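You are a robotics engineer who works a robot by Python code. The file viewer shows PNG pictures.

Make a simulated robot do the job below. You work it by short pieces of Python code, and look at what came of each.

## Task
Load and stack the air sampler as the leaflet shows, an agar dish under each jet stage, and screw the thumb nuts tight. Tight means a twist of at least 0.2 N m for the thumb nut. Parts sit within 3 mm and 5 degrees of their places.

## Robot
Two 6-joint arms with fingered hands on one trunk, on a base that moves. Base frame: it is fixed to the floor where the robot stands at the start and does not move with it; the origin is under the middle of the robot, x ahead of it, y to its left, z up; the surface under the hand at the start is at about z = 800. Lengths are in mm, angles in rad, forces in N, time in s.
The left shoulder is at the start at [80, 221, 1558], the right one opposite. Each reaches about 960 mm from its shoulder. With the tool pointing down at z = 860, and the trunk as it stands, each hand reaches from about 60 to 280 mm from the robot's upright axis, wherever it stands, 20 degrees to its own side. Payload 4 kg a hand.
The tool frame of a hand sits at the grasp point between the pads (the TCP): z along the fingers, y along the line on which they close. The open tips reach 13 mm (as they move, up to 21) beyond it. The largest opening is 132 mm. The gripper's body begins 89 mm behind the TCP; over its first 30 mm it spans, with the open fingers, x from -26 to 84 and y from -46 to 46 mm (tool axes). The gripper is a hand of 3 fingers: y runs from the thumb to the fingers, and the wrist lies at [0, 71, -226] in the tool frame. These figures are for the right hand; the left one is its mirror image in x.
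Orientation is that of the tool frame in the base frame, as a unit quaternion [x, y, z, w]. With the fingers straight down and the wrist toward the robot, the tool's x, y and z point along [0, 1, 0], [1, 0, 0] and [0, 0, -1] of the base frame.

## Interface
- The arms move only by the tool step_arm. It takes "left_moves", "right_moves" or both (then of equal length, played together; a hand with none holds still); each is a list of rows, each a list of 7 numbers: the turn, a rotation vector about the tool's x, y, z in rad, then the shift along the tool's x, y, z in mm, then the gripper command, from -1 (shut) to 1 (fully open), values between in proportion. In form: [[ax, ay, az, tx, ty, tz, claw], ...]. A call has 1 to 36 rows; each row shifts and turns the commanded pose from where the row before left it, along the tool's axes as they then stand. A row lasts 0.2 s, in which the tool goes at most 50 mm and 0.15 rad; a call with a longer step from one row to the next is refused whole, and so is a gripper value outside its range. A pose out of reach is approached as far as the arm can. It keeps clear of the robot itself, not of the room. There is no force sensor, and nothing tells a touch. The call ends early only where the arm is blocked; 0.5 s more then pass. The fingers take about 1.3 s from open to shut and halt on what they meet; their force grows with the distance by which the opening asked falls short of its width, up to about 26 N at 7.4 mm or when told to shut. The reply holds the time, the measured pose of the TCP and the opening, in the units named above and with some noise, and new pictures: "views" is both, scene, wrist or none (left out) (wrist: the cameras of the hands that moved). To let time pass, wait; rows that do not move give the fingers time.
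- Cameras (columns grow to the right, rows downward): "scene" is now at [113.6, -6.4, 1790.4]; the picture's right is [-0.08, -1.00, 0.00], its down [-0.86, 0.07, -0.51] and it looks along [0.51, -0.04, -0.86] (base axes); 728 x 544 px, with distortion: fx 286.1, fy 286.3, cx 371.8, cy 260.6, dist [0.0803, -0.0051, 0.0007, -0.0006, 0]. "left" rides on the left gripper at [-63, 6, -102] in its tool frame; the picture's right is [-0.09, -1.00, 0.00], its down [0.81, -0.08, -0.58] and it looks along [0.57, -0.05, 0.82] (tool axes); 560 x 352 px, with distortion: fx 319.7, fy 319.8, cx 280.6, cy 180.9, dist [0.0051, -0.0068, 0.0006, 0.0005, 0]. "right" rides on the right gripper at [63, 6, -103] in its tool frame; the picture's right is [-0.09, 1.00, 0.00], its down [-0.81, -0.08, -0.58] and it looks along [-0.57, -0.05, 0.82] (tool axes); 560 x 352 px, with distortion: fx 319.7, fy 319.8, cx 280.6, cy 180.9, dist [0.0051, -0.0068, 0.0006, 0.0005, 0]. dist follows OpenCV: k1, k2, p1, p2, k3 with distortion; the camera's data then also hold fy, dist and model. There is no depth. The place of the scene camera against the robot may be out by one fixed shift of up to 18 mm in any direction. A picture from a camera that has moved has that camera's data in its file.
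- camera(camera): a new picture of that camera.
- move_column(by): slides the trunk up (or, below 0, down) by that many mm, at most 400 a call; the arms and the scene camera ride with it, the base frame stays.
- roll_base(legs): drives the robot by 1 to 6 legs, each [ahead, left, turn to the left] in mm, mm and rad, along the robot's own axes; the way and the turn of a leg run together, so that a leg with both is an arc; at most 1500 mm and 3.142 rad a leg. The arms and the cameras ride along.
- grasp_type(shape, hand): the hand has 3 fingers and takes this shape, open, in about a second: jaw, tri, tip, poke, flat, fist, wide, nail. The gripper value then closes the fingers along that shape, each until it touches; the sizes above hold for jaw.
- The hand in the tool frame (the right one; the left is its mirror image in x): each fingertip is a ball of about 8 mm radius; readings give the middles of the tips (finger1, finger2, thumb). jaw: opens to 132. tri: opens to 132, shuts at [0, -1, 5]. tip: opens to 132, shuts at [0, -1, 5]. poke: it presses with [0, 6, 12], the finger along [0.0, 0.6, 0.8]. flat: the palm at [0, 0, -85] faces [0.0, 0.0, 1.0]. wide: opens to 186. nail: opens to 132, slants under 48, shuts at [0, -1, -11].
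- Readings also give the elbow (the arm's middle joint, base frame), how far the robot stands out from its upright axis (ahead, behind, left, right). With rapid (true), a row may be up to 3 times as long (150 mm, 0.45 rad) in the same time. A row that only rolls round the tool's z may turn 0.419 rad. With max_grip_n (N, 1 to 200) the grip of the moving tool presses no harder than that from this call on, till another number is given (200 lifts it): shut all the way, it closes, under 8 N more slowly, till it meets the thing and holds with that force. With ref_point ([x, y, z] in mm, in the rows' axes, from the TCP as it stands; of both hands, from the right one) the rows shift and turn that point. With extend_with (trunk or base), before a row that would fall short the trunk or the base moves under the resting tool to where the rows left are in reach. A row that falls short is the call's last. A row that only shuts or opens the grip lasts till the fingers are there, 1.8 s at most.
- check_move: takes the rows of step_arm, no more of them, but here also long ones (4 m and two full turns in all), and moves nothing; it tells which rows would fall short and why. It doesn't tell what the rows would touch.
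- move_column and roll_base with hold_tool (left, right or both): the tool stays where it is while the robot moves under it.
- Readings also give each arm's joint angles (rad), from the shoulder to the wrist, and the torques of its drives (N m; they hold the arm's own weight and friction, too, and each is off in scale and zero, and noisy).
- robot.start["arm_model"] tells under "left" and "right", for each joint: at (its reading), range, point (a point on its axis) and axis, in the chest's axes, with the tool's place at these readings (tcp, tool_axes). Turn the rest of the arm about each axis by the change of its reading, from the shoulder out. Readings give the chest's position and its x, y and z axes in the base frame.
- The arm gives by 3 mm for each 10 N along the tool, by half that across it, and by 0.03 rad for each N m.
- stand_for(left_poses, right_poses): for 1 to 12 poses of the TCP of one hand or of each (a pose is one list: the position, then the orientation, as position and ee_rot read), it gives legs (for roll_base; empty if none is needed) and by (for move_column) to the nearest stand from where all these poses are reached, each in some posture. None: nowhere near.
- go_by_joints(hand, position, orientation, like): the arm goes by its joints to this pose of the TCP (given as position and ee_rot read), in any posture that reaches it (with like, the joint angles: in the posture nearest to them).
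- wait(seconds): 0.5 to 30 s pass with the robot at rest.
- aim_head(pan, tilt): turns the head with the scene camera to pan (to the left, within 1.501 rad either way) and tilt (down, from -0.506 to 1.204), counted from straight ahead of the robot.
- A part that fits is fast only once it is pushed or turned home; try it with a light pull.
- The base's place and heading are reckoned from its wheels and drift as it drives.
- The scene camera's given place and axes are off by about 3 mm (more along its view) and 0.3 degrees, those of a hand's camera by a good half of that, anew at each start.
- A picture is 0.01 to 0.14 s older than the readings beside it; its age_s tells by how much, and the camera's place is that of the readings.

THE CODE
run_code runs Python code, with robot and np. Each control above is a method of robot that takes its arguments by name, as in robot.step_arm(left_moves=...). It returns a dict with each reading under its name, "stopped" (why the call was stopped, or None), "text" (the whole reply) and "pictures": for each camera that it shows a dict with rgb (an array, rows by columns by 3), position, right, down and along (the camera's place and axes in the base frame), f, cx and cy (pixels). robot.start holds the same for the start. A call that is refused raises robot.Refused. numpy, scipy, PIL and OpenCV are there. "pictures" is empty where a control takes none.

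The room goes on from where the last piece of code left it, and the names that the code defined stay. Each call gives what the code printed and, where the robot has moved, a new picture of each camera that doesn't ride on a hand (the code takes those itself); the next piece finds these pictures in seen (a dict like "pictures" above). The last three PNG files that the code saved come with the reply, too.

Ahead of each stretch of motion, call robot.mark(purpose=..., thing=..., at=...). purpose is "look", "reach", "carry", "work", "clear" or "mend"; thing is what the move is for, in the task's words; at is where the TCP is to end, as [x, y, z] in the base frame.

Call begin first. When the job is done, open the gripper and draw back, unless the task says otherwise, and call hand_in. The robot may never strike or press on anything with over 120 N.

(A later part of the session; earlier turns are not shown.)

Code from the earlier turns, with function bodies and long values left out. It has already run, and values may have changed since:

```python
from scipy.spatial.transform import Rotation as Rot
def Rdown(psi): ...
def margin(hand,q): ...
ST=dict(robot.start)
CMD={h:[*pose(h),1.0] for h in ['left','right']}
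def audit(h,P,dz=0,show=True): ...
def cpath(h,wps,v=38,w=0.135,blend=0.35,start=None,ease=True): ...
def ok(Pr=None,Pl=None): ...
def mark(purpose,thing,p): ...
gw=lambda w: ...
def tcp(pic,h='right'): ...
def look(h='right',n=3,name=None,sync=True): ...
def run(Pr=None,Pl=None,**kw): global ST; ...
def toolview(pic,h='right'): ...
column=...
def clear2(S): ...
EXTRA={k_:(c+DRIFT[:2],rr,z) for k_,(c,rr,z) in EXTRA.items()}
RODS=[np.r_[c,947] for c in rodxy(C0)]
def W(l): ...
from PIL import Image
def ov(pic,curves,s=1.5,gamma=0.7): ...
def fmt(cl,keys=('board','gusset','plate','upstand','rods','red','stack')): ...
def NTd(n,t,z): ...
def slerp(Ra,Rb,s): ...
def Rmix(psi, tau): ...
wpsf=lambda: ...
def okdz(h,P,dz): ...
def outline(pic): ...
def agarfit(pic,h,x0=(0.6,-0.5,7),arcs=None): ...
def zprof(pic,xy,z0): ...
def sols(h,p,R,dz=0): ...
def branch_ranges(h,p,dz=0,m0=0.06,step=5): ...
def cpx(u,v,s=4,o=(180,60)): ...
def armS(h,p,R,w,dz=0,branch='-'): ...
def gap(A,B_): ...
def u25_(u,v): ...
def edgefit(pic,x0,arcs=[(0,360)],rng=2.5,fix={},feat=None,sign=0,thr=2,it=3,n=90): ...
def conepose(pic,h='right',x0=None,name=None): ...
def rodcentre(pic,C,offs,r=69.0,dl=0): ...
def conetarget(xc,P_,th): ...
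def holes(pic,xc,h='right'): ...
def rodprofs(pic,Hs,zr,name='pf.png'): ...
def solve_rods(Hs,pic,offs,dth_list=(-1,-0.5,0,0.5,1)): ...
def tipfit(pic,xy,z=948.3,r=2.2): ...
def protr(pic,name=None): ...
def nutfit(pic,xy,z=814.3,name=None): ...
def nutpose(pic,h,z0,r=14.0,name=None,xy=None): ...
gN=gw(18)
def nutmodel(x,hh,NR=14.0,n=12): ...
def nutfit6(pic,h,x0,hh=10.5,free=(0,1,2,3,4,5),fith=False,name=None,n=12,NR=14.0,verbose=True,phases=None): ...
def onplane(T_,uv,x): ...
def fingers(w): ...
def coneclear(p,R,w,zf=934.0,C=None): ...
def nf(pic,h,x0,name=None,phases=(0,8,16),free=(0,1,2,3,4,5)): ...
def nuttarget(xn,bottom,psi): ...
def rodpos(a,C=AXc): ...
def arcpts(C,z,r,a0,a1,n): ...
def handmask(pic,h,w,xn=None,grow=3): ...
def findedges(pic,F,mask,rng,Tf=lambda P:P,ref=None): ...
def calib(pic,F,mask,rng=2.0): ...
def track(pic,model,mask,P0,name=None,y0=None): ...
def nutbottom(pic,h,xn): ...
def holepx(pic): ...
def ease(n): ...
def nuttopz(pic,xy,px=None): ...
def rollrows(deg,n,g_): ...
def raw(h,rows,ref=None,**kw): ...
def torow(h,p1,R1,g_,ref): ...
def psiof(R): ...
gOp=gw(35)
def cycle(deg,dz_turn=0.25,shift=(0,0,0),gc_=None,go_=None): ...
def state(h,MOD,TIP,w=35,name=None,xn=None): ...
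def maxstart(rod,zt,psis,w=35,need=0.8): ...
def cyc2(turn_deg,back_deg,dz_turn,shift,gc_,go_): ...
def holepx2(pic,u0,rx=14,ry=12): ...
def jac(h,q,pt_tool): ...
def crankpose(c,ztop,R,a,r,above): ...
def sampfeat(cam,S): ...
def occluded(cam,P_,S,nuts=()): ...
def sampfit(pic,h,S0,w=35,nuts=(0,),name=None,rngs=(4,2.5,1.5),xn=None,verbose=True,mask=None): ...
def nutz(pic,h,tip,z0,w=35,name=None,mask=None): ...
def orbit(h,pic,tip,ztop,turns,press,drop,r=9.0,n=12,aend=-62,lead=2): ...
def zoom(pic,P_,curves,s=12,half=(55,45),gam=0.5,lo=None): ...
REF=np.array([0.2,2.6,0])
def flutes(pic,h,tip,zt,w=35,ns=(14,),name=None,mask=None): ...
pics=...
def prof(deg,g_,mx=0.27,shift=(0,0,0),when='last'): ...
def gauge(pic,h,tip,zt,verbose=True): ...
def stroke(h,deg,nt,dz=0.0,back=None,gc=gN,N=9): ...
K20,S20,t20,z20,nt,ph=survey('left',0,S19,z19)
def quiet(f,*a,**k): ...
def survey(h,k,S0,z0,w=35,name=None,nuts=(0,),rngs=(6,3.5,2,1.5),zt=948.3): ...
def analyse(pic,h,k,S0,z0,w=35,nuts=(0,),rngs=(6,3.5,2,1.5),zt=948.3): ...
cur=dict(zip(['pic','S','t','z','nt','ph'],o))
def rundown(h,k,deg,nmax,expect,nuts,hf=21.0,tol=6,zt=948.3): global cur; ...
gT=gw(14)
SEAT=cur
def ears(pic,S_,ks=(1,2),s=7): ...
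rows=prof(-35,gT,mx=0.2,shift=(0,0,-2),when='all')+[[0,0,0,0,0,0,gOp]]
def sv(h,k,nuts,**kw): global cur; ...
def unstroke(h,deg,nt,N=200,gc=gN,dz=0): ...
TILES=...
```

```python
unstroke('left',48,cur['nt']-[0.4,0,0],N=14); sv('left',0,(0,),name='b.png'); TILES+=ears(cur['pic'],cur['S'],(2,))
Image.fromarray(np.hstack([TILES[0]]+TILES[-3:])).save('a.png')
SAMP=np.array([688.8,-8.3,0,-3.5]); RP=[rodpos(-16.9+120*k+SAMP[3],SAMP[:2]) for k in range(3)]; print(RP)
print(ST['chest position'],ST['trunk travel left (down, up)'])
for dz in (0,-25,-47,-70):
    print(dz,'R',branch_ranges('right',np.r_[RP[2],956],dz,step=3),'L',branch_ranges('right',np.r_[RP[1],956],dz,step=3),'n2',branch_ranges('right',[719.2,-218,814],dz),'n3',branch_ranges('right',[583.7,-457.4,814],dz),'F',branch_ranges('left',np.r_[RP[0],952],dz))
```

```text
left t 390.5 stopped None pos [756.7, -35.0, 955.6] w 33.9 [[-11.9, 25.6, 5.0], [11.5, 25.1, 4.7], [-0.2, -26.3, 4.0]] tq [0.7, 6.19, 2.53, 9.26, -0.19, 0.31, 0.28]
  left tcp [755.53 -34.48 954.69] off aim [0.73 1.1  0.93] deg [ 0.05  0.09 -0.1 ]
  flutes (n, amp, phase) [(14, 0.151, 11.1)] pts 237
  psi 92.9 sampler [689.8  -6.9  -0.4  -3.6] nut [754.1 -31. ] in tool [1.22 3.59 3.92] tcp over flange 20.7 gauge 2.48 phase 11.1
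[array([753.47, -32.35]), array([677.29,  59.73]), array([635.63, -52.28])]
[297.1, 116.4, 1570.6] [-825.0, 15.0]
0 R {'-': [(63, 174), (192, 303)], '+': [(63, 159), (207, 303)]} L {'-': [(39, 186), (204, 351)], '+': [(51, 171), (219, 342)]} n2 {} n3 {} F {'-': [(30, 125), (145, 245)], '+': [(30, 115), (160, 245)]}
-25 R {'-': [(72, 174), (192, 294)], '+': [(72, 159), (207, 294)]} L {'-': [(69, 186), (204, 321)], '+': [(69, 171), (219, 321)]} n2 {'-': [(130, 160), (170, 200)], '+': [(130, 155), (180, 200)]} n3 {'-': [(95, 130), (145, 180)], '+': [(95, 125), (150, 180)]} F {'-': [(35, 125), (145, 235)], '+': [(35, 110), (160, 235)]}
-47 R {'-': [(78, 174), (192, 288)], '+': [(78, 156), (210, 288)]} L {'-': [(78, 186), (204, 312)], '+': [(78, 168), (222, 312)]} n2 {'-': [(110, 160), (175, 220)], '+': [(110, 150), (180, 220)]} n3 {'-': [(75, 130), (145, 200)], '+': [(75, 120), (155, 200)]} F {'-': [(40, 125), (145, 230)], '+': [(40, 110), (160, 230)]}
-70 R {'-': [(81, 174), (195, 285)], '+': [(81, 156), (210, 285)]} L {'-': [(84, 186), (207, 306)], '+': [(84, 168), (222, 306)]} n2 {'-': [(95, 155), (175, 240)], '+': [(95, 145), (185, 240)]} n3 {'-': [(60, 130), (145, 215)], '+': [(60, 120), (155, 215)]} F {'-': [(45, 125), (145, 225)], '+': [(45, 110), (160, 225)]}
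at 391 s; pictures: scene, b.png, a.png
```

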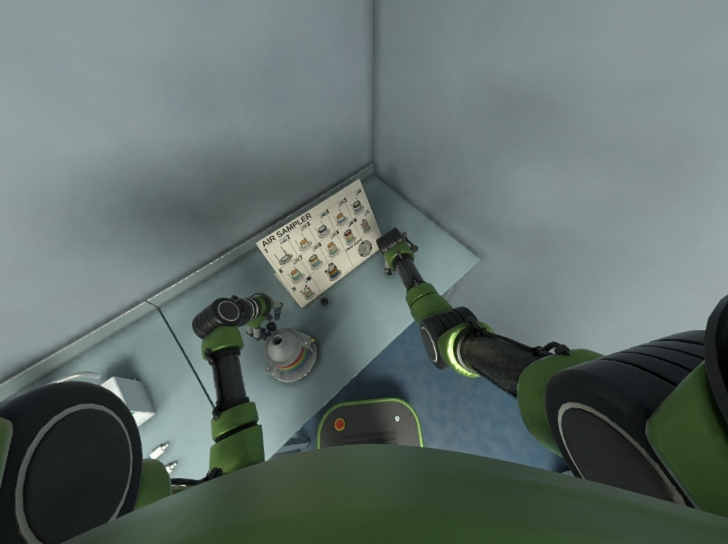

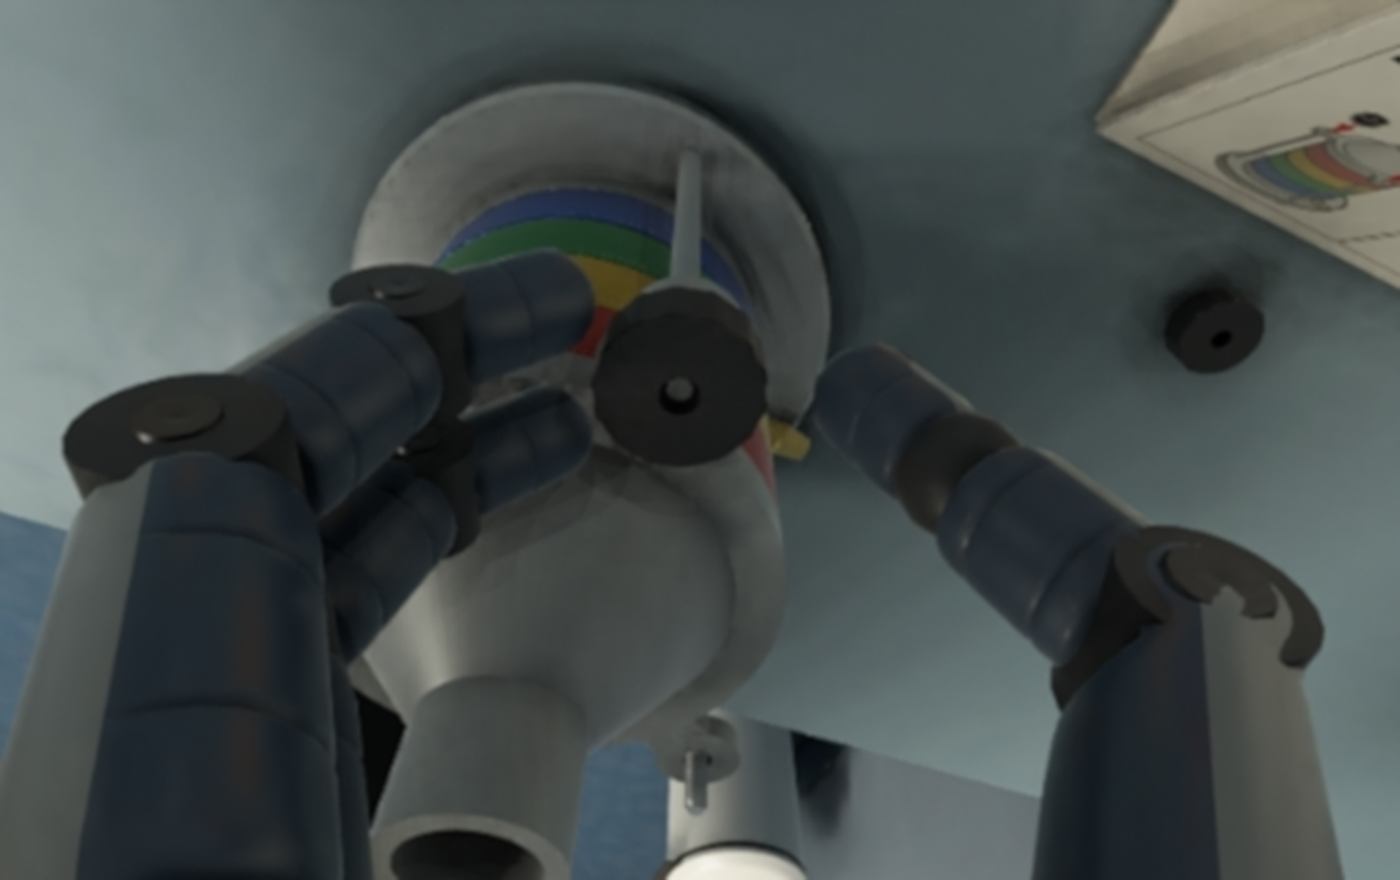

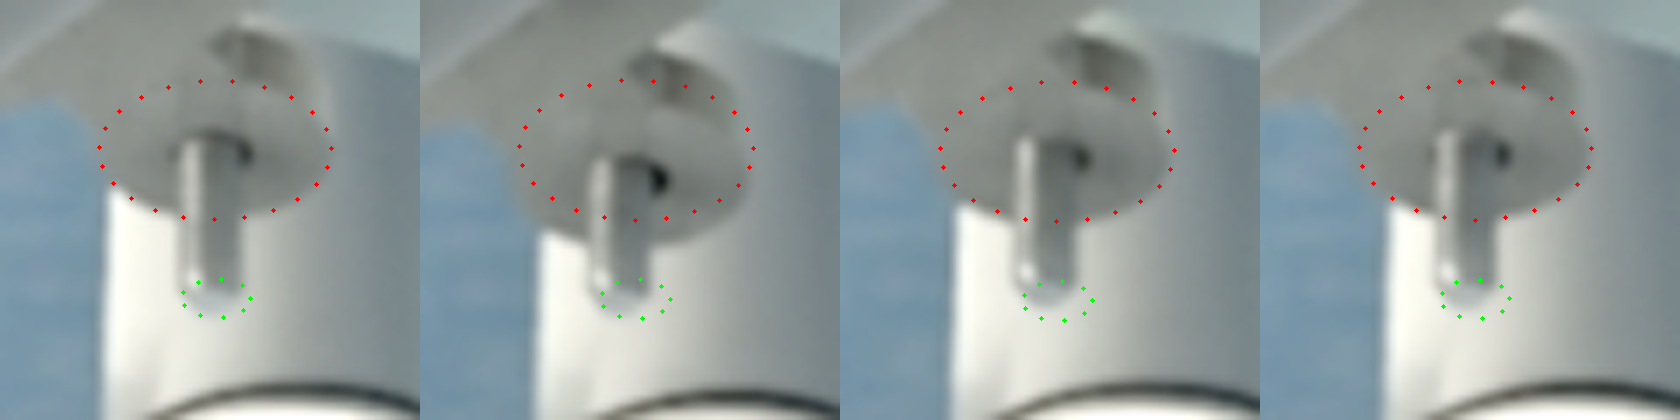

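```python
RS=[]
for k,ps in ((2,(94,115,135,155,173)),(1,(130,150,170,185))):
    for psi in ps:
        for z_ in (956,1000):
            q_,S_=armS('right',np.r_[RP[k],z_],Rdown(psi),35,-47); RS.append(((k,psi,z_),S_))
for cand,psi in [((885,185,930),68),((860,150,940),80),((850,120,950),80),((870,100,950),70),((900,120,950),70),((830,200,950),70),((900,60,950),60)]:
    q_,L_=armS('left',np.array(cand,float),Rdown(psi),35,-47)
    if q_ is None: print(cand,'no'); continue
    g_=sorted([(gap(L_,S_)[0],k_) for k_,S_ in RS if S_ is not None]); print(cand,psi,g_[:2],{a:round(b) for a,b in clear2(L_).items() if b<80})
print([k_ for k_,S_ in RS if S_ is None])
```

```text
(885, 185, 930) 68 [(-2, (1, 130, 956)), (7, (1, 150, 956))] {'tap': 69}
(860, 150, 940) 80 [(10, (1, 130, 956)), (20, (1, 150, 956))] {}
(850, 120, 950) 80 [(2, (1, 130, 956)), (18, (1, 150, 956))] {}
(870, 100, 950) 70 [(-9, (1, 130, 956)), (5, (1, 150, 956))] {}
(900, 120, 950) 70 [(-15, (1, 130, 956)), (-5, (1, 150, 956))] {}
(830, 200, 950) 70 [(20, (1, 130, 956)), (30, (1, 150, 956))] {}
(900, 60, 950) 60 [(-34, (1, 130, 956)), (-22, (1, 150, 956))] {}
[]
at 391 s; pictures: none, as the robot has not moved
```

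```python
RS2=[x for x in RS if x[0][0]==1 and x[0][2]==956]+[x for x in RS if x[0] in((2,94,956),(1,130,1000),(1,185,1000))]
res=[]
for x_ in (720,760,800,840):
  for y_ in (160,200,240,280):
    for z_ in (940,1000):
      for psi in (70,90,110):
        q_,L_=armS('left',np.array([x_,y_,z_],float),Rdown(psi),35,-47)
        if q_ is None or margin('left',q_)[0]<0.1: continue
        g_=min((gap(L_,S_),k_) for k_,S_ in RS2); c_=clear2(L_); res.append((round(np.linalg.norm(np.array([x_,y_,z_])-[755,-34,955])),(x_,y_,z_),psi,g_,{a:round(b) for a,b in c_.items() if b<80}))
for r_ in sorted([r_ for r_ in res if r_[3][0][0]>=40],key=lambda r_:r_[0])[:14]: print(r_)
```

```text
at 391 s; pictures: none, as the robot has not moved
```

```python
for r_ in sorted(res,key=lambda r_:-r_[3][0][0])[:14]: print(r_)
q_,L_=armS('left',np.array([830,200,950.]),Rdown(70),35,-47); S_=RS2[0][1]; g_=gap(L_,S_); print(RS2[0][0],g_,L_[g_[1]],S_[g_[2]]); print(np.round(L_[:16])); print(np.round(S_[:16]))
```

```text
(235, (760, 200, 940), 90, ((33, np.int64(13), np.int64(7)), (1, 130, 956)), {})
(278, (800, 240, 940), 110, ((30, np.int64(13), np.int64(5)), (1, 130, 956)), {'tap': 69})
(281, (800, 240, 1000), 110, ((30, np.int64(13), np.int64(4)), (1, 130, 956)), {})
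(238, (760, 200, 1000), 110, ((29, np.int64(13), np.int64(7)), (1, 130, 956)), {})
(239, (800, 200, 940), 110, ((29, np.int64(7), np.int64(0)), (1, 130, 956)), {})
(235, (760, 200, 940), 110, ((28, np.int64(13), np.int64(7)), (1, 130, 956)), {})
(239, (800, 200, 940), 90, ((27, np.int64(7), np.int64(0)), (1, 130, 956)), {})
(249, (840, 200, 940), 110, ((26, np.int64(7), np.int64(0)), (1, 130, 956)), {})
(287, (840, 240, 940), 110, ((26, np.int64(13), np.int64(2)), (1, 130, 956)), {'tap': 44})
(318, (800, 280, 940), 110, ((25, np.int64(13), np.int64(4)), (1, 130, 956)), {'tap': 51})
(249, (840, 200, 940), 90, ((25, np.int64(13), np.int64(2)), (1, 130, 956)), {})
(290, (840, 240, 1000), 110, ((24, np.int64(13), np.int64(2)), (1, 130, 956)), {'tap': 59})
(237, (720, 200, 940), 90, ((23, np.int64(13), np.int64(7)), (1, 130, 1000)), {})
(195, (760, 160, 940), 90, ((23, np.int64(5), np.int64(0)), (1, 130, 956)), {})
(1, 130, 956) (20, np.int64(12), np.int64(0)) [ 574.98  205.64 1139.03   45.  ] [ 632.02  111.96 1180.86   52.  ]
[[ 854.  265. 1176.   52.]
 [ 811.  256. 1167.   40.]
 [ 787.  250. 1162.   38.]
 [ 758.  244. 1156.   28.]
 [ 734.  239. 1152.   28.]
 [ 710.  234. 1147.   28.]
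 [ 686.  229. 1142.   28.]
 [ 658.  223. 1136.   39.]
 [ 629.  217. 1130.   40.]
 [ 846.  240. 1145.   38.]
 [ 839.  222. 1122.   38.]
 [ 833.  204. 1099.   38.]
 [ 575.  206. 1139.   45.]
 [ 519.  194. 1147.   62.]
 [ 518.  194. 1241.   45.]
 [ 518.  194. 1336.   45.]]
[[ 632.  112. 1181.   52.]
 [ 591.   95. 1176.   40.]
 [ 568.   85. 1173.   38.]
 [ 540.   74. 1170.   28.]
 [ 517.   64. 1167.   28.]
 [ 494.   55. 1164.   28.]
 [ 471.   45. 1162.   28.]
 [ 444.   34. 1158.   39.]
 [ 416.   22. 1155.   40.]
 [ 649.   92. 1150.   38.]
 [ 661.   77. 1127.   38.]
 [ 674.   63. 1104.   38.]
 [ 366.    2. 1168.   45.]
 [ 314.  -20. 1181.   62.]
 [ 278.  -34. 1267.   45.]
 [ 242.  -49. 1353.   45.]]
at 391 s; pictures: none, as the robot has not moved
```

```python
p,R,g=CMD['left']; pw=np.array([762,200,987.])
P=cpath('left',W([(p+[2,0,34],R,gw(38),14),(np.array([785,70,992.]),Rdown(91),gw(38),34),(pw,Rdown(90),gw(38),34)])); print(len(P),min(coneclear(p_,R_,38,938,SAMP[:2]) for p_,R_,g_ in P[1:]))
if ok(None,P):
    mark('clear','thumb nut',pw); run(None,P,max_grip_n=200)
    KW=look('left',4,'b.png',sync=False)
    mark('reach','thumb nut',[583,-456,838]); column(-47)
    N10=look('right',8,'a.png',sync=False)
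```

```text
12 14.899814803867955
left t 393.5 read [763.9 198.2 987.9] w 37.6 tips [[-11.8, 27.5, 5.3], [11.9, 26.8, 4.5], [-0.5, -28.5, 4.8]]
  left tcp [763.77 197.06 987.94] off aim [ 1.77 -2.94  0.94] deg [-0.1   0.48  0.24]
{'time': 394.9, 'stopped': None, 'chest position': [297.3, 116.7, 1525.2], 'right_position': [580.5, -455.6, 840.4], 'left_position': [763.9, 199.4, 940.7]}
  right tcp [ 582.98 -455.51  838.77] off aim [ 0.7  -0.19  0.22] deg [ 0.01 -0.11 -0.01]
at 395 s; pictures: scene, b.png, a.png
```

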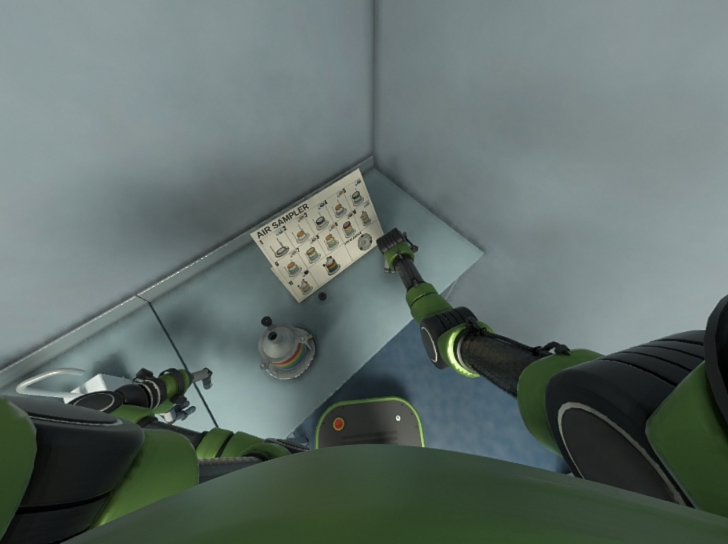

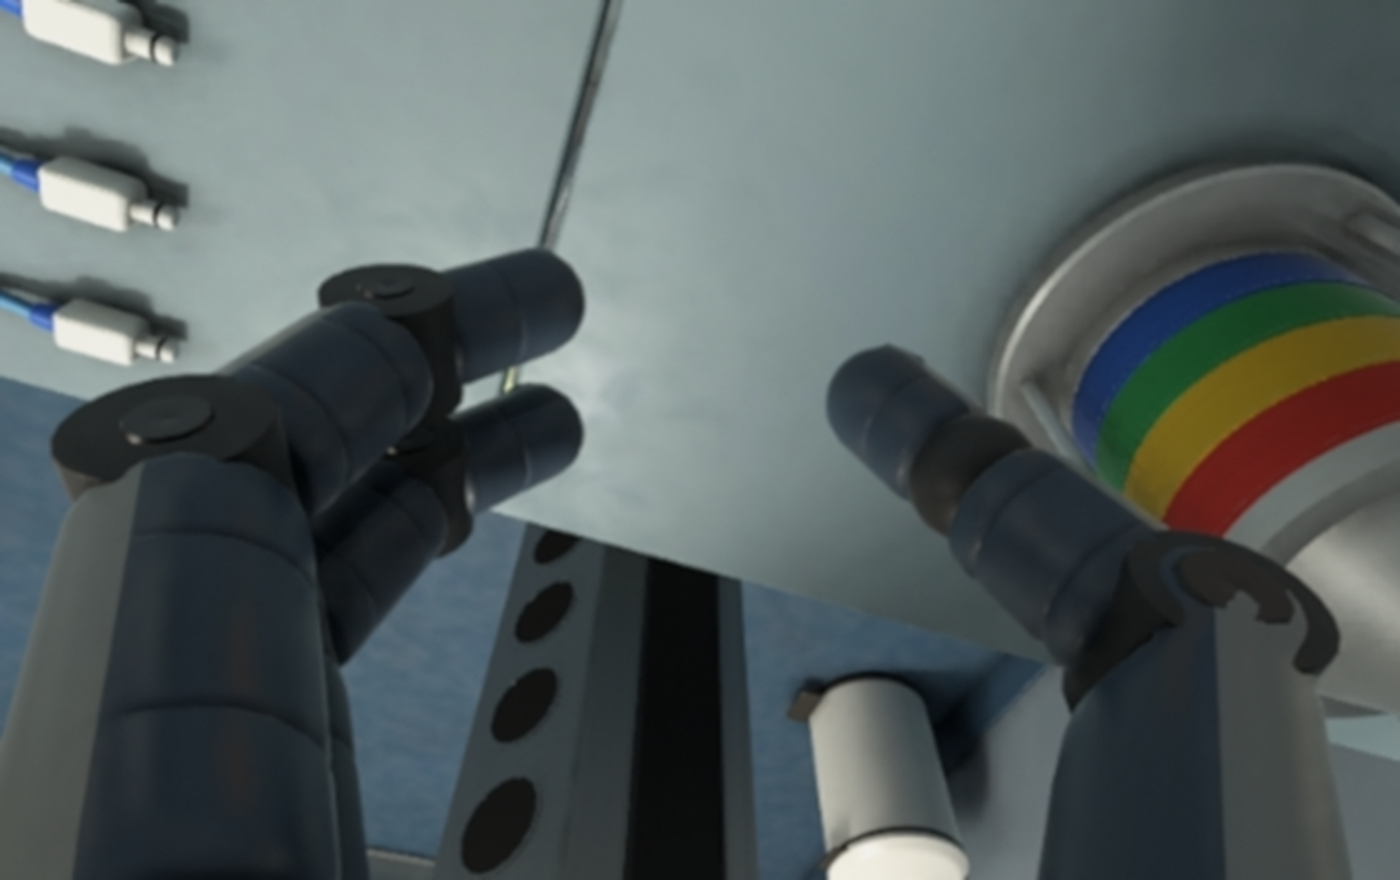

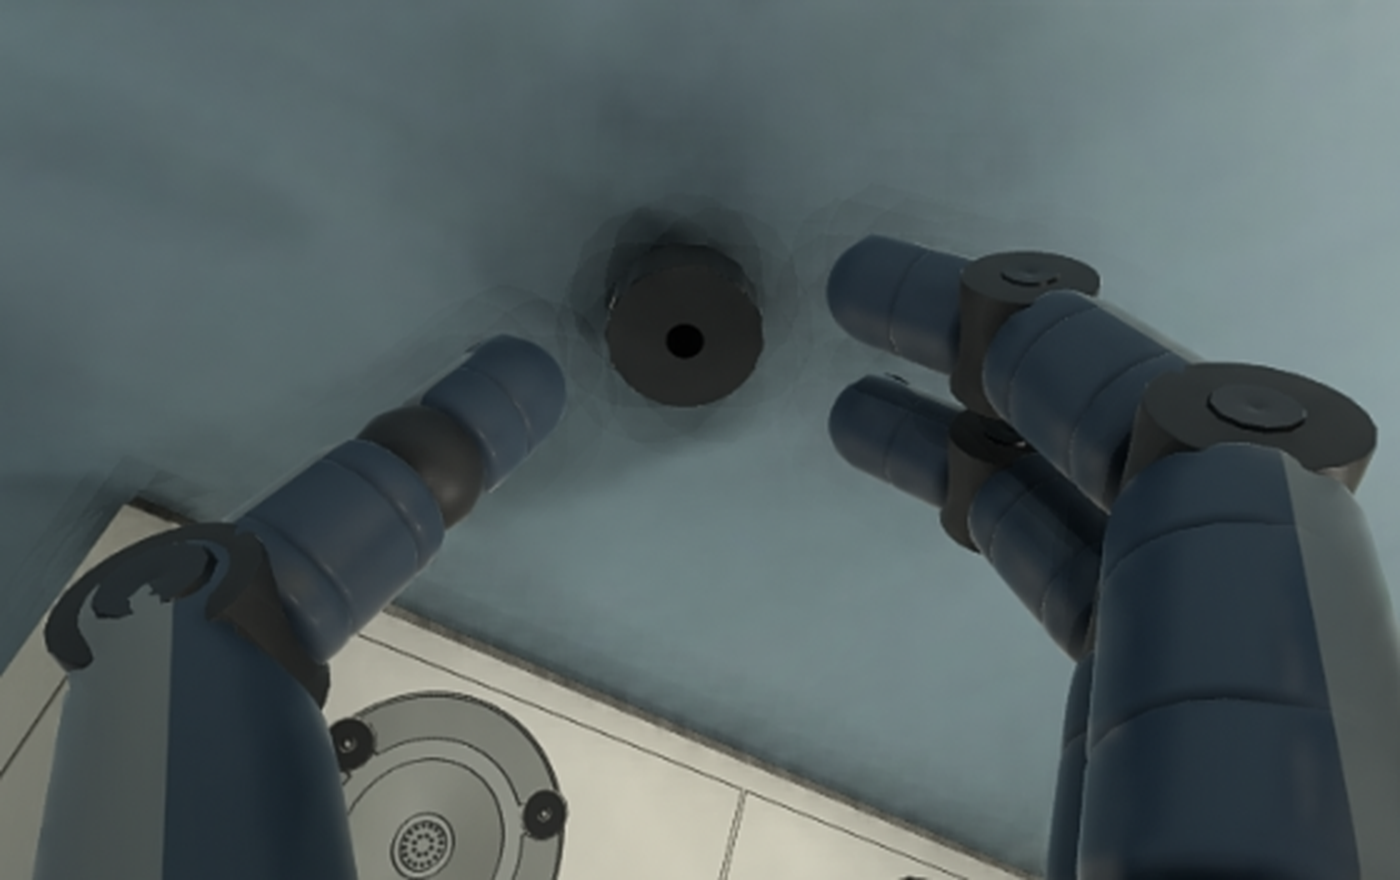

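```python
p,R=tcp(N10,'right'); xn0=np.r_[R.T@(np.array([583.7,-457.4,814])-p),0,0,0]
x_,hh=nutfit6(N10,'right',xn0,hh=11.2,free=(0,1,2,5),n=14,NR=13.72,phases=(0,8,16),name='a.png'); print('nut',p+R@x_[:3])
def tipsil(pic,h,tips):
    T_=toolview(pic,h); cam=np.array(T_['position']); out=[]; cur_=[]
    for c in tips:
        c=np.array(c,float); d=c-cam; D=np.linalg.norm(d); d/=D; e1=np.cross(d,[1,0,0]); e1/=np.linalg.norm(e1); e2=np.cross(d,e1)
        cur_.append((np.array([c+8*(np.cos(a)*e1+np.sin(a)*e2) for a in np.linspace(0,6.283,40)]),(255,0,0)))
    return ov(T_,cur_,4,0.6)[330:830,740:1560]
Image.fromarray(np.vstack([tipsil(N10,'right',ST['right_fingertips']),tipsil(KW,'left',ST['left_fingertips'])])).save('b.png'); print(ST['right_fingertips'],ST['left_fingertips'])
for k in ('N9','N8','N7'): print(k,tcp(pics[k],'right')[0])
```

```text
nut top in tool [-0.42 -3.04 22.61] tilt deg [0. 0.] phase 23.9 h 11.2 res 0.166 n 83
nut [ 584.45 -458.02  816.14]
[[11.5, 27.8, 6.3], [-12.2, 27.7, 5.0], [0.1, -29.4, 4.5]] [[-11.8, 27.5, 5.3], [11.9, 26.8, 4.5], [-0.5, -28.5, 4.8]]
N9 [ 582.28 -455.32  885.56]
N8 [ 696.88   -4.15 1014.94]
N7 [697.97  -3.47 981.5 ]
at 395 s; pictures: a.png, b.png
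```

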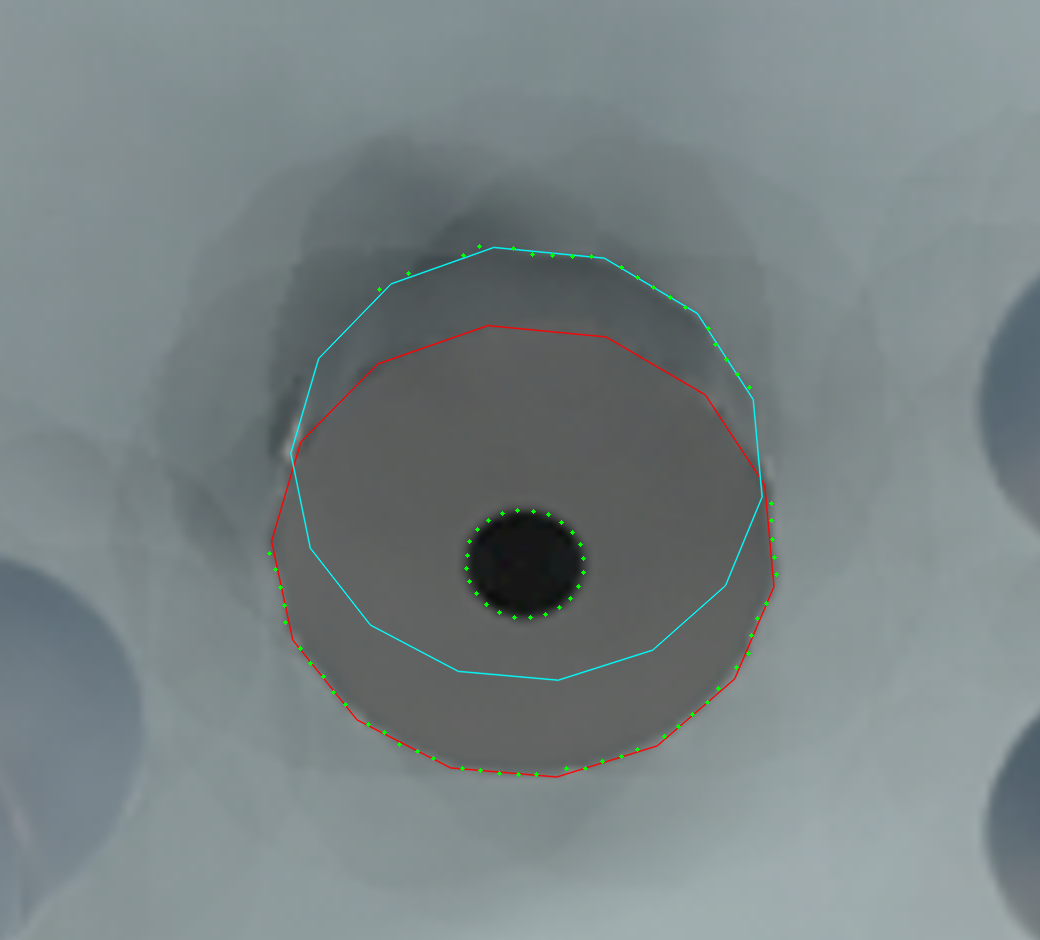

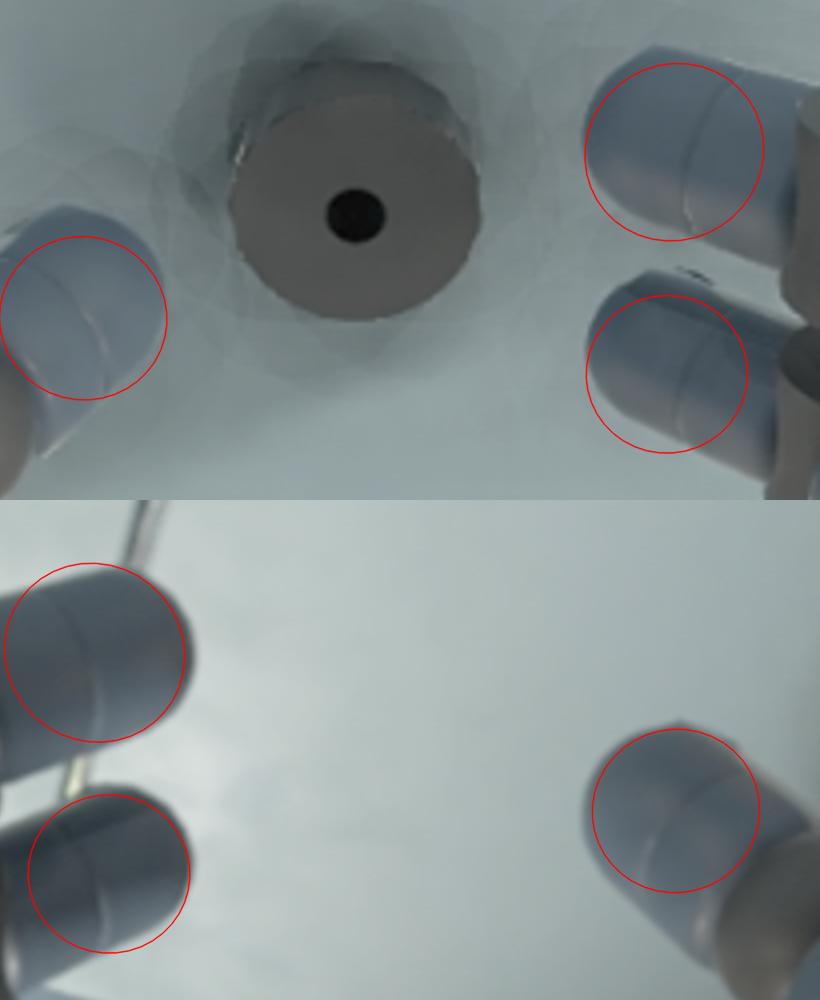

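```python
RCOR=np.array([-1.4,-0.1,-1.0])   # right camera: true = measured + RCOR (tool axes)
p,R=tcp(N10,'right'); sh=x_[:3]+RCOR-[0,2.2,0]; d=R@np.array([sh[0],sh[1],0]); d[2]=815.0-p[2]; pc,Rc,g=CMD['right']; tgt=pc+d; print(d,tgt)
P=cpath('right',W([(pc+d*[1,1,0.45],Rc,g,12),(tgt,Rc,g,9)]))
if ok(P):
    mark('reach','thumb nut',tgt); run(P); print(ST['right_joint torques'])
    N11=look('right',6,'b.png',sync=False)
    x11,_=nutfit6(N11,'right',[1.4,2.3,-1,0,0,0],hh=11.2,free=(0,1,2,5),n=14,NR=13.72,phases=(0,8,16))
```

```text
[  3.9   -4.07 -23.77] [ 586.18 -459.39  814.78]
right t 396.3 read [ 586.3 -460.1  815.2] w 40.1 tips [[11.5, 27.8, 6.3], [-12.2, 27.7, 5.0], [0.1, -29.4, 4.5]]
[-0.55, 17.88, 1.61, 8.51, -0.29, 0.6, 0.16]
  right tcp [ 587.64 -460.79  813.99] off aim [ 1.46 -1.4  -0.79] deg [-0.07 -0.06 -0.14]
  nut top in tool [ 2.1   3.4  -1.47] tilt deg [0. 0.] phase 22.3 h 11.2 res 0.15 n 69
at 396 s; pictures: scene, b.png
```

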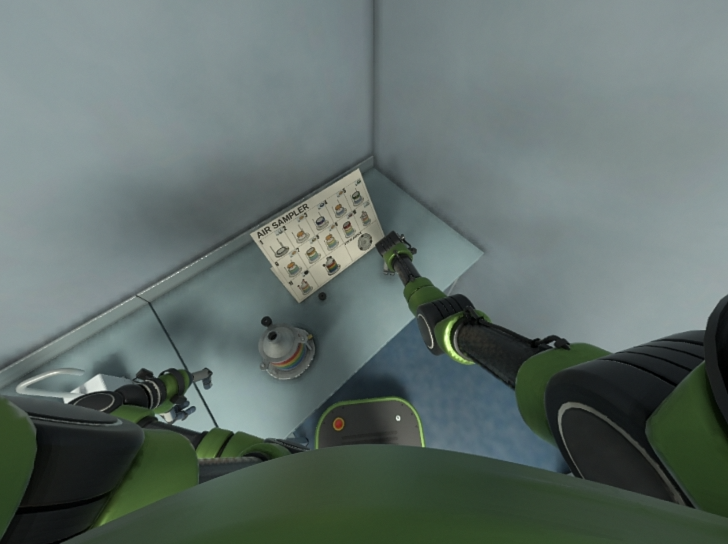

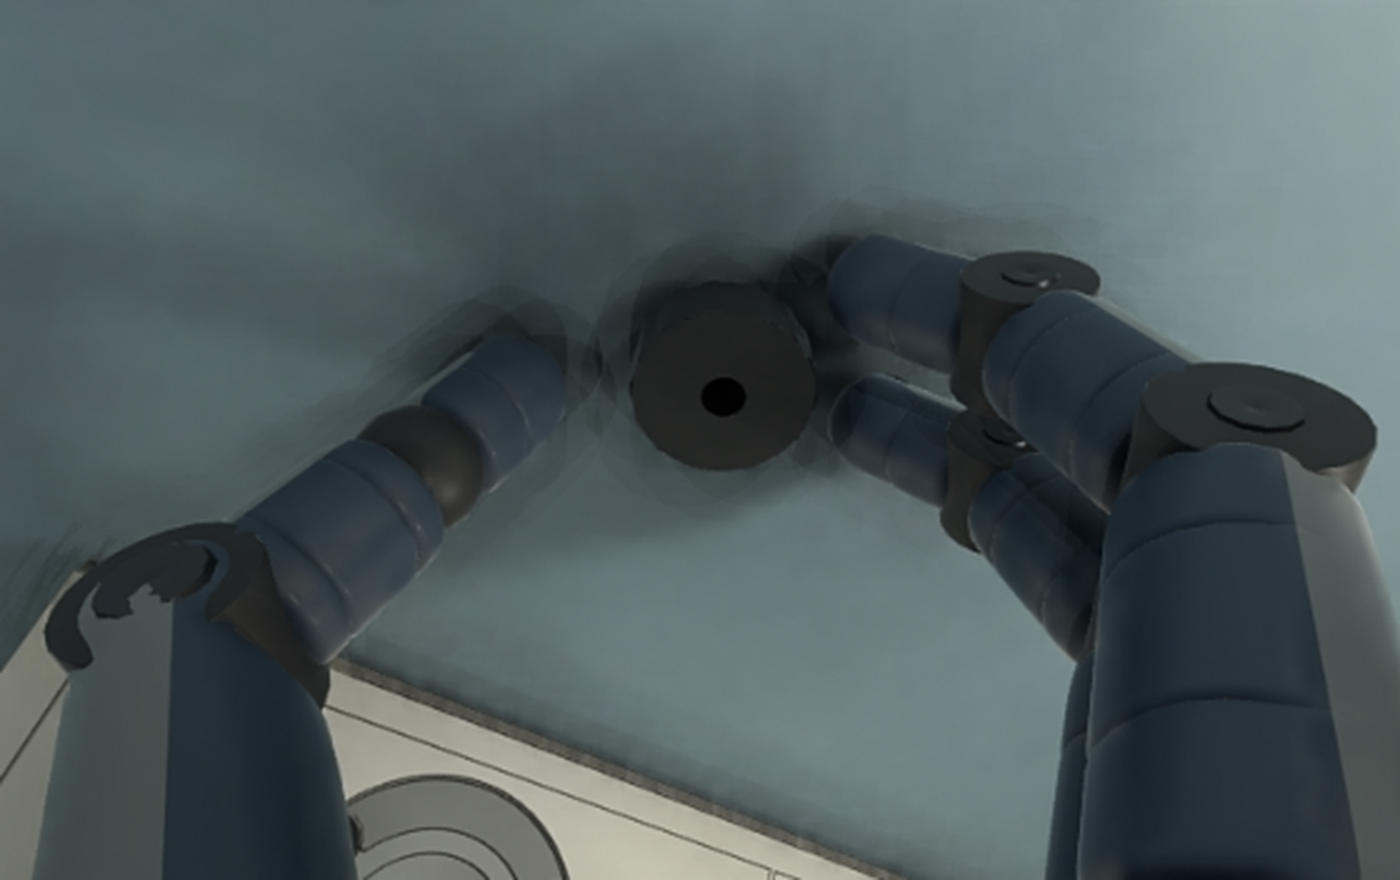

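```python
pc,Rc,g=CMD['right']
P=[(pc,Rc,gN),(pc+[0,0,4],Rc,gN),(pc+[0,0,13],Rc,gN),(pc+[0,0,24],Rc,gN),(pc+[0,0,30],Rc,gN)]
mark('carry','thumb nut',P[-1][0]); run(P,max_grip_n=200)
N12=look('right',8,'b.png',sync=False)
x12,_=nutfit6(N12,'right',[1.4,2.6,-1.5,0,0,0],hh=11.2,n=14,NR=13.72,phases=(0,8,16),name='a.png')
```

```text
right t 398.8 read [ 585.5 -459.4  846.1] w 24.0 tips [[11.9, 16.8, 3.5], [-12.2, 18.0, 4.2], [0.5, -16.0, 0.7]]
  right tcp [ 586.36 -460.67  846.01] off aim [ 0.18 -1.28  1.22] deg [-0.1  -0.09 -0.08]
  nut top in tool [ 1.03  2.87 -1.39] tilt deg [ 4.6 -0.9] phase 3.2 h 11.2 res 0.124 n 76
at 399 s; pictures: scene, b.png, a.png
```

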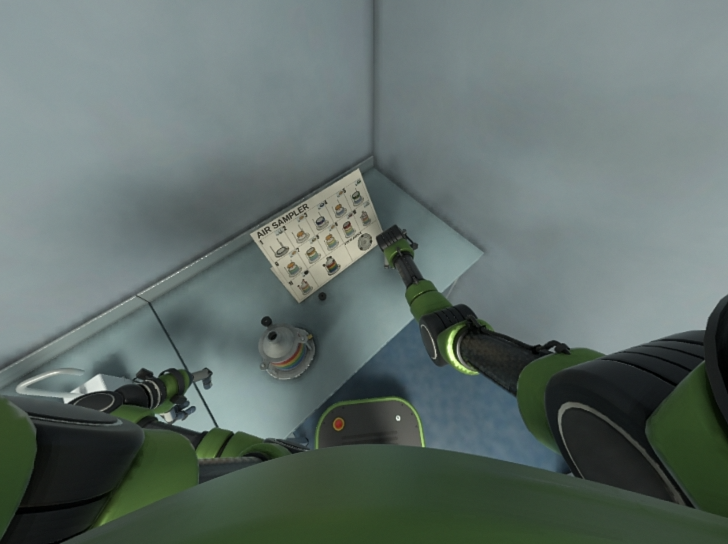

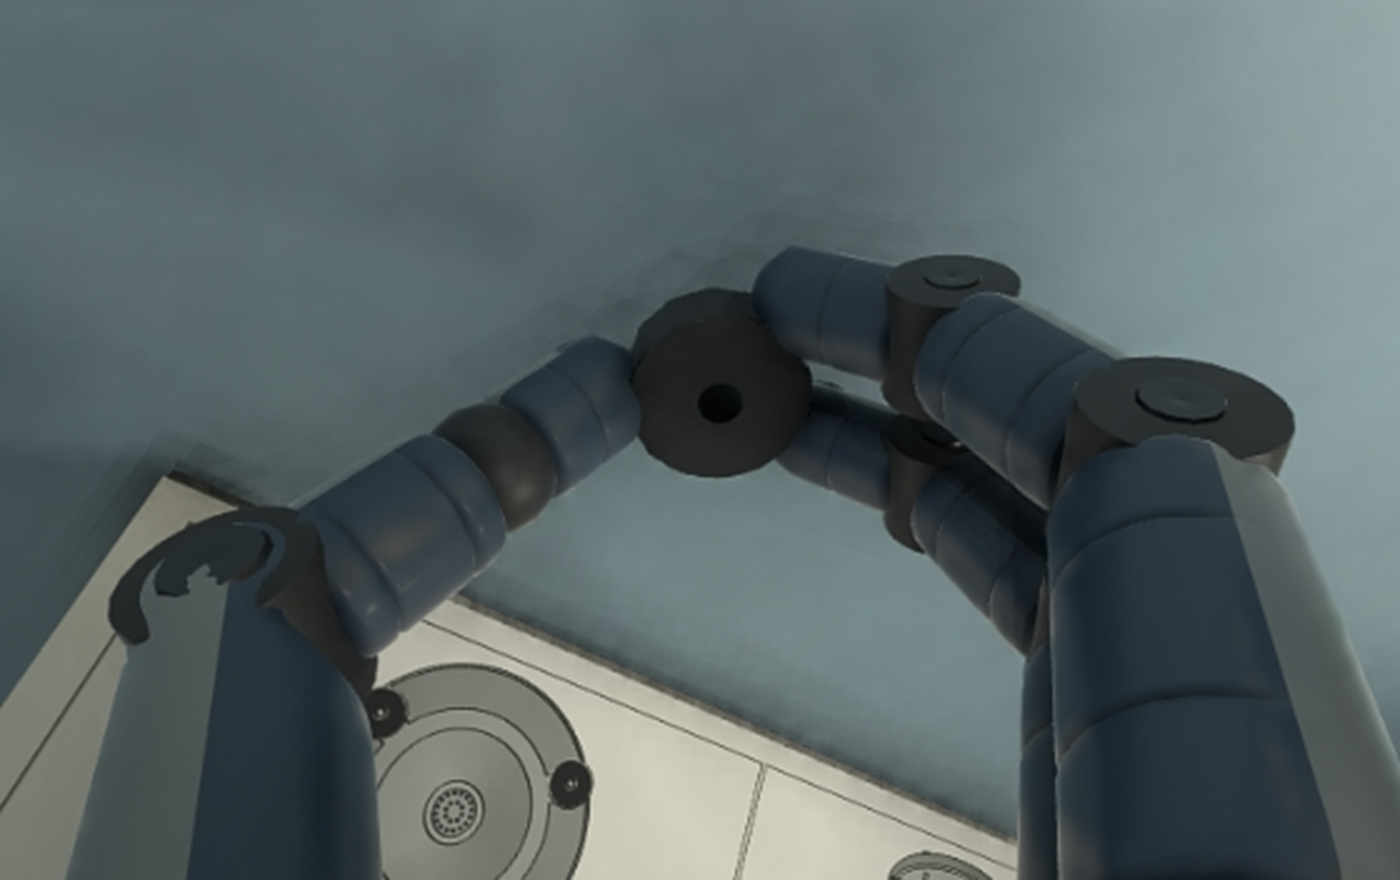

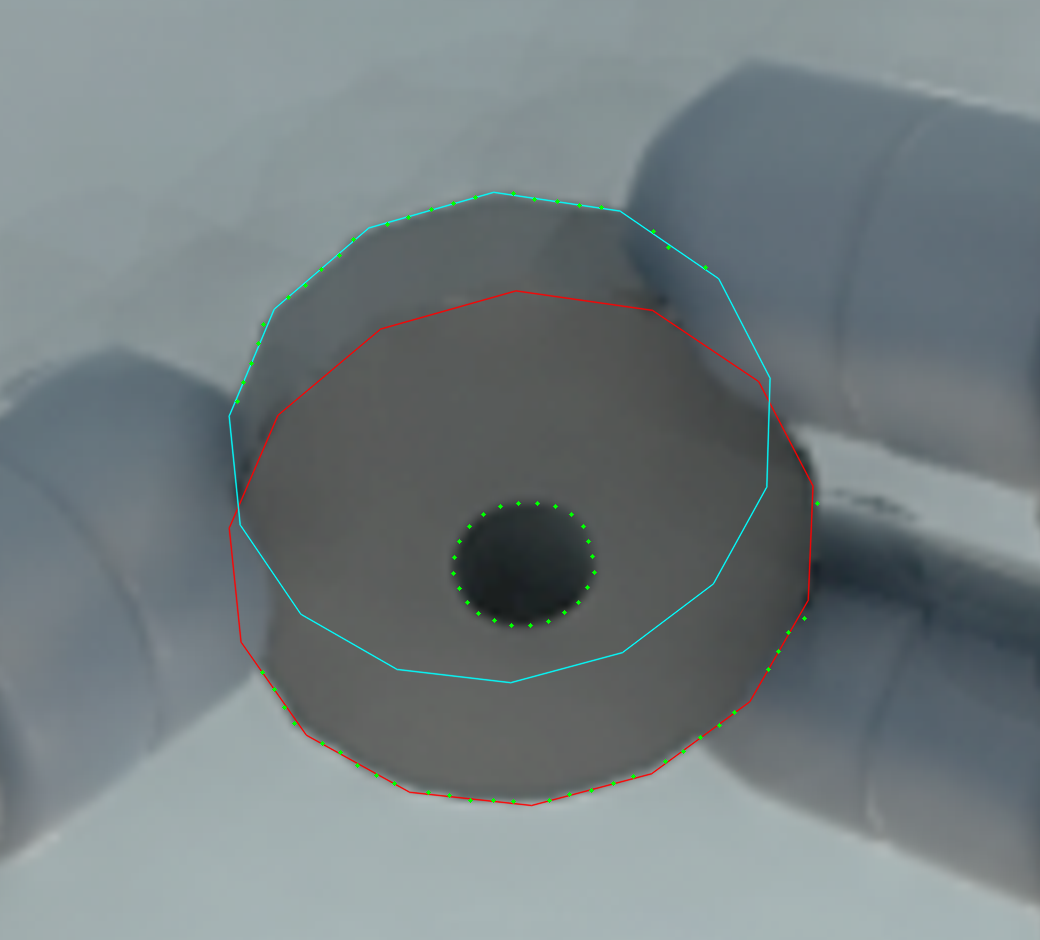

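```python
print(RODS,EXTRA)
RODS=[np.r_[r_,952.] for r_ in RP]
def nuttarget(xn,bottom,psi,H=16.7):
    Rm=Rot.from_rotvec([xn[3],xn[4],0]).as_matrix(); R=Rdown(psi)@Rm.T
    return np.array(bottom,float)-R@(xn[:3]+H*Rm[:,2]),R
for psi in (165,170,174):
    ph,Rh=nuttarget(x12,np.r_[RP[2],951+33],psi); pl_,_=nuttarget(x12,np.r_[RP[2],941],psi)
    print(psi,ph,[[round(margin('right',q)[0],2) for q in sols('right',p_,Rh) if q[5]<0] for p_ in (ph,pl_)],coneclear(pl_,Rh,24,936.5,SAMP[:2]))
psiR=170; ph,Rh=nuttarget(x12,np.r_[RP[2],951+33],psiR); pc,Rc,g=CMD['right']
P=cpath('right',W([(pc+[0,50,70],Rdown(122),gN,36),(np.array([618,-170,1008.]),Rdown(158),gN,42),(ph,Rh,gN,30)])); audit('right',P); print(ok(P),len(P))
```

```text
[array([766.77, -21.85, 947.  ]), array([684.24,  66.5 , 947.  ]), array([649.  , -49.15, 947.  ])] {'stack': (array([699.2,  -2.3]), 56, 934), 'baseplate': (array([700. ,  -1.5]), 81, 812.5), 'spout': (array([699.2,  -2.3]), 16, 994), 'cone1': (array([699.2,  -2.3]), 36, 944), 'cone2': (array([699.2,  -2.3]), 26, 956)}
165 [638.55 -52.02 999.07] [[np.float64(0.21)], [np.float64(0.24)]] 9.335726920946364
170 [638.51 -51.77 999.07] [[np.float64(0.12)], [np.float64(0.14)]] 9.037354800780424
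174 [638.47 -51.57 999.07] [[np.float64(0.04)], [np.float64(0.06)]] 8.89006775268005
right 15 rows; joint margin 0.08 (j7) max dq 0.17 {'board': 99, 'plate': 97, 'rods': 34, 'table': 40, 'stack': 52, 'spout': 45, 'cone1': 51, 'cone2': 49}
True 15
at 399 s; pictures: scene
```

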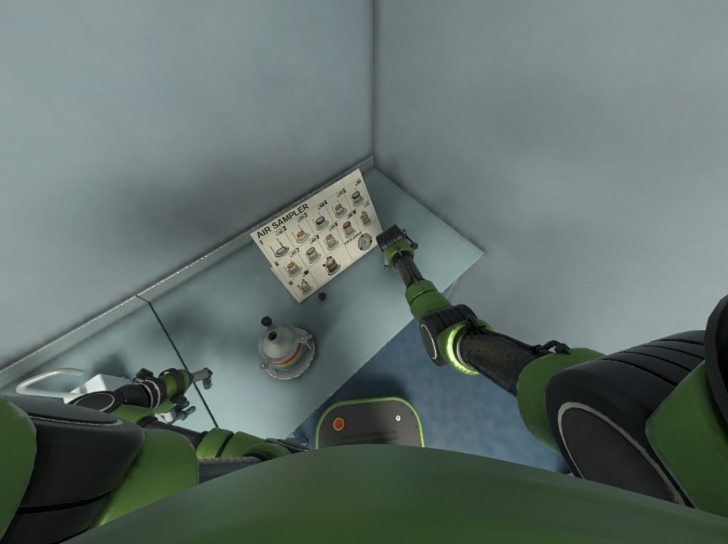

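```python
C_=SAMP[:2].copy(); EXTRA={'stack':(C_,56,937),'baseplate':(C_,81,815),'spout':(C_,16,997),'cone1':(C_,36,947),'cone2':(C_,26,959),'nutF':(RP[0],14,954)}
ph,Rh=nuttarget(x12,np.r_[RP[2],951+38],psiR)
P=cpath('right',W([(pc+[0,50,70],Rdown(122),gN,36),(np.array([618,-170,1010.]),Rdown(157),gN,42),(ph,Rh,gN,30)])); audit('right',P)
if ok(P):
    mark('carry','thumb nut',ph); run(P)
    N13=look('right',8,'b.png',sync=False)
    x13,_=nutfit6(N13,'right',x12,hh=11.2,n=14,NR=13.72,phases=(x12[5],))
    SR,tR=sampfit(N13,'right',SAMP+[0,0,2,0],w=24,xn=x12,name='a.png',rngs=(8,4,2.5,1.5)); print(np.round(tR,1))
```

```text
right 15 rows; joint margin 0.10 (j7) max dq 0.17 {'board': 99, 'plate': 97, 'rods': 39, 'table': 40, 'stack': 52, 'spout': 34, 'cone1': 47, 'cone2': 42, 'nutF': 89}
right t 402.4 read [ 636.7  -52.8 1001.9] w 22.9 tips [[12.4, 15.9, 3.7], [-12.2, 18.0, 4.2], [0.3, -17.1, 1.6]]
  right tcp [ 636.52  -52.94 1001.98] off aim [-1.99 -1.18 -2.09] deg [-0.35 -0.13  0.17]
  nut top in tool [ 0.89  2.24 -1.01] tilt deg [3.5 0.2] phase 4.1 h 11.2 res 0.111 n 82
  sampler [688.68 -11.11   3.87  -2.84] tilt [ 0.04 -0.53] {0: (15, -0.09), 1: (14, -0.29), 2: (14, -0.27), 3: (13, 0.14), 4: (49, 0.54), 5: (11, -0.93), 10: (1, 1.15), 11: (13, -0.23), 14: (10, 0.31), 15: (10, 0.05)}
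[[753.5 -34.4 952.8]
 [676.3  56.8 952.1]
 [635.9 -55.7 951.6]]
at 402 s; pictures: scene, b.png, a.png
```

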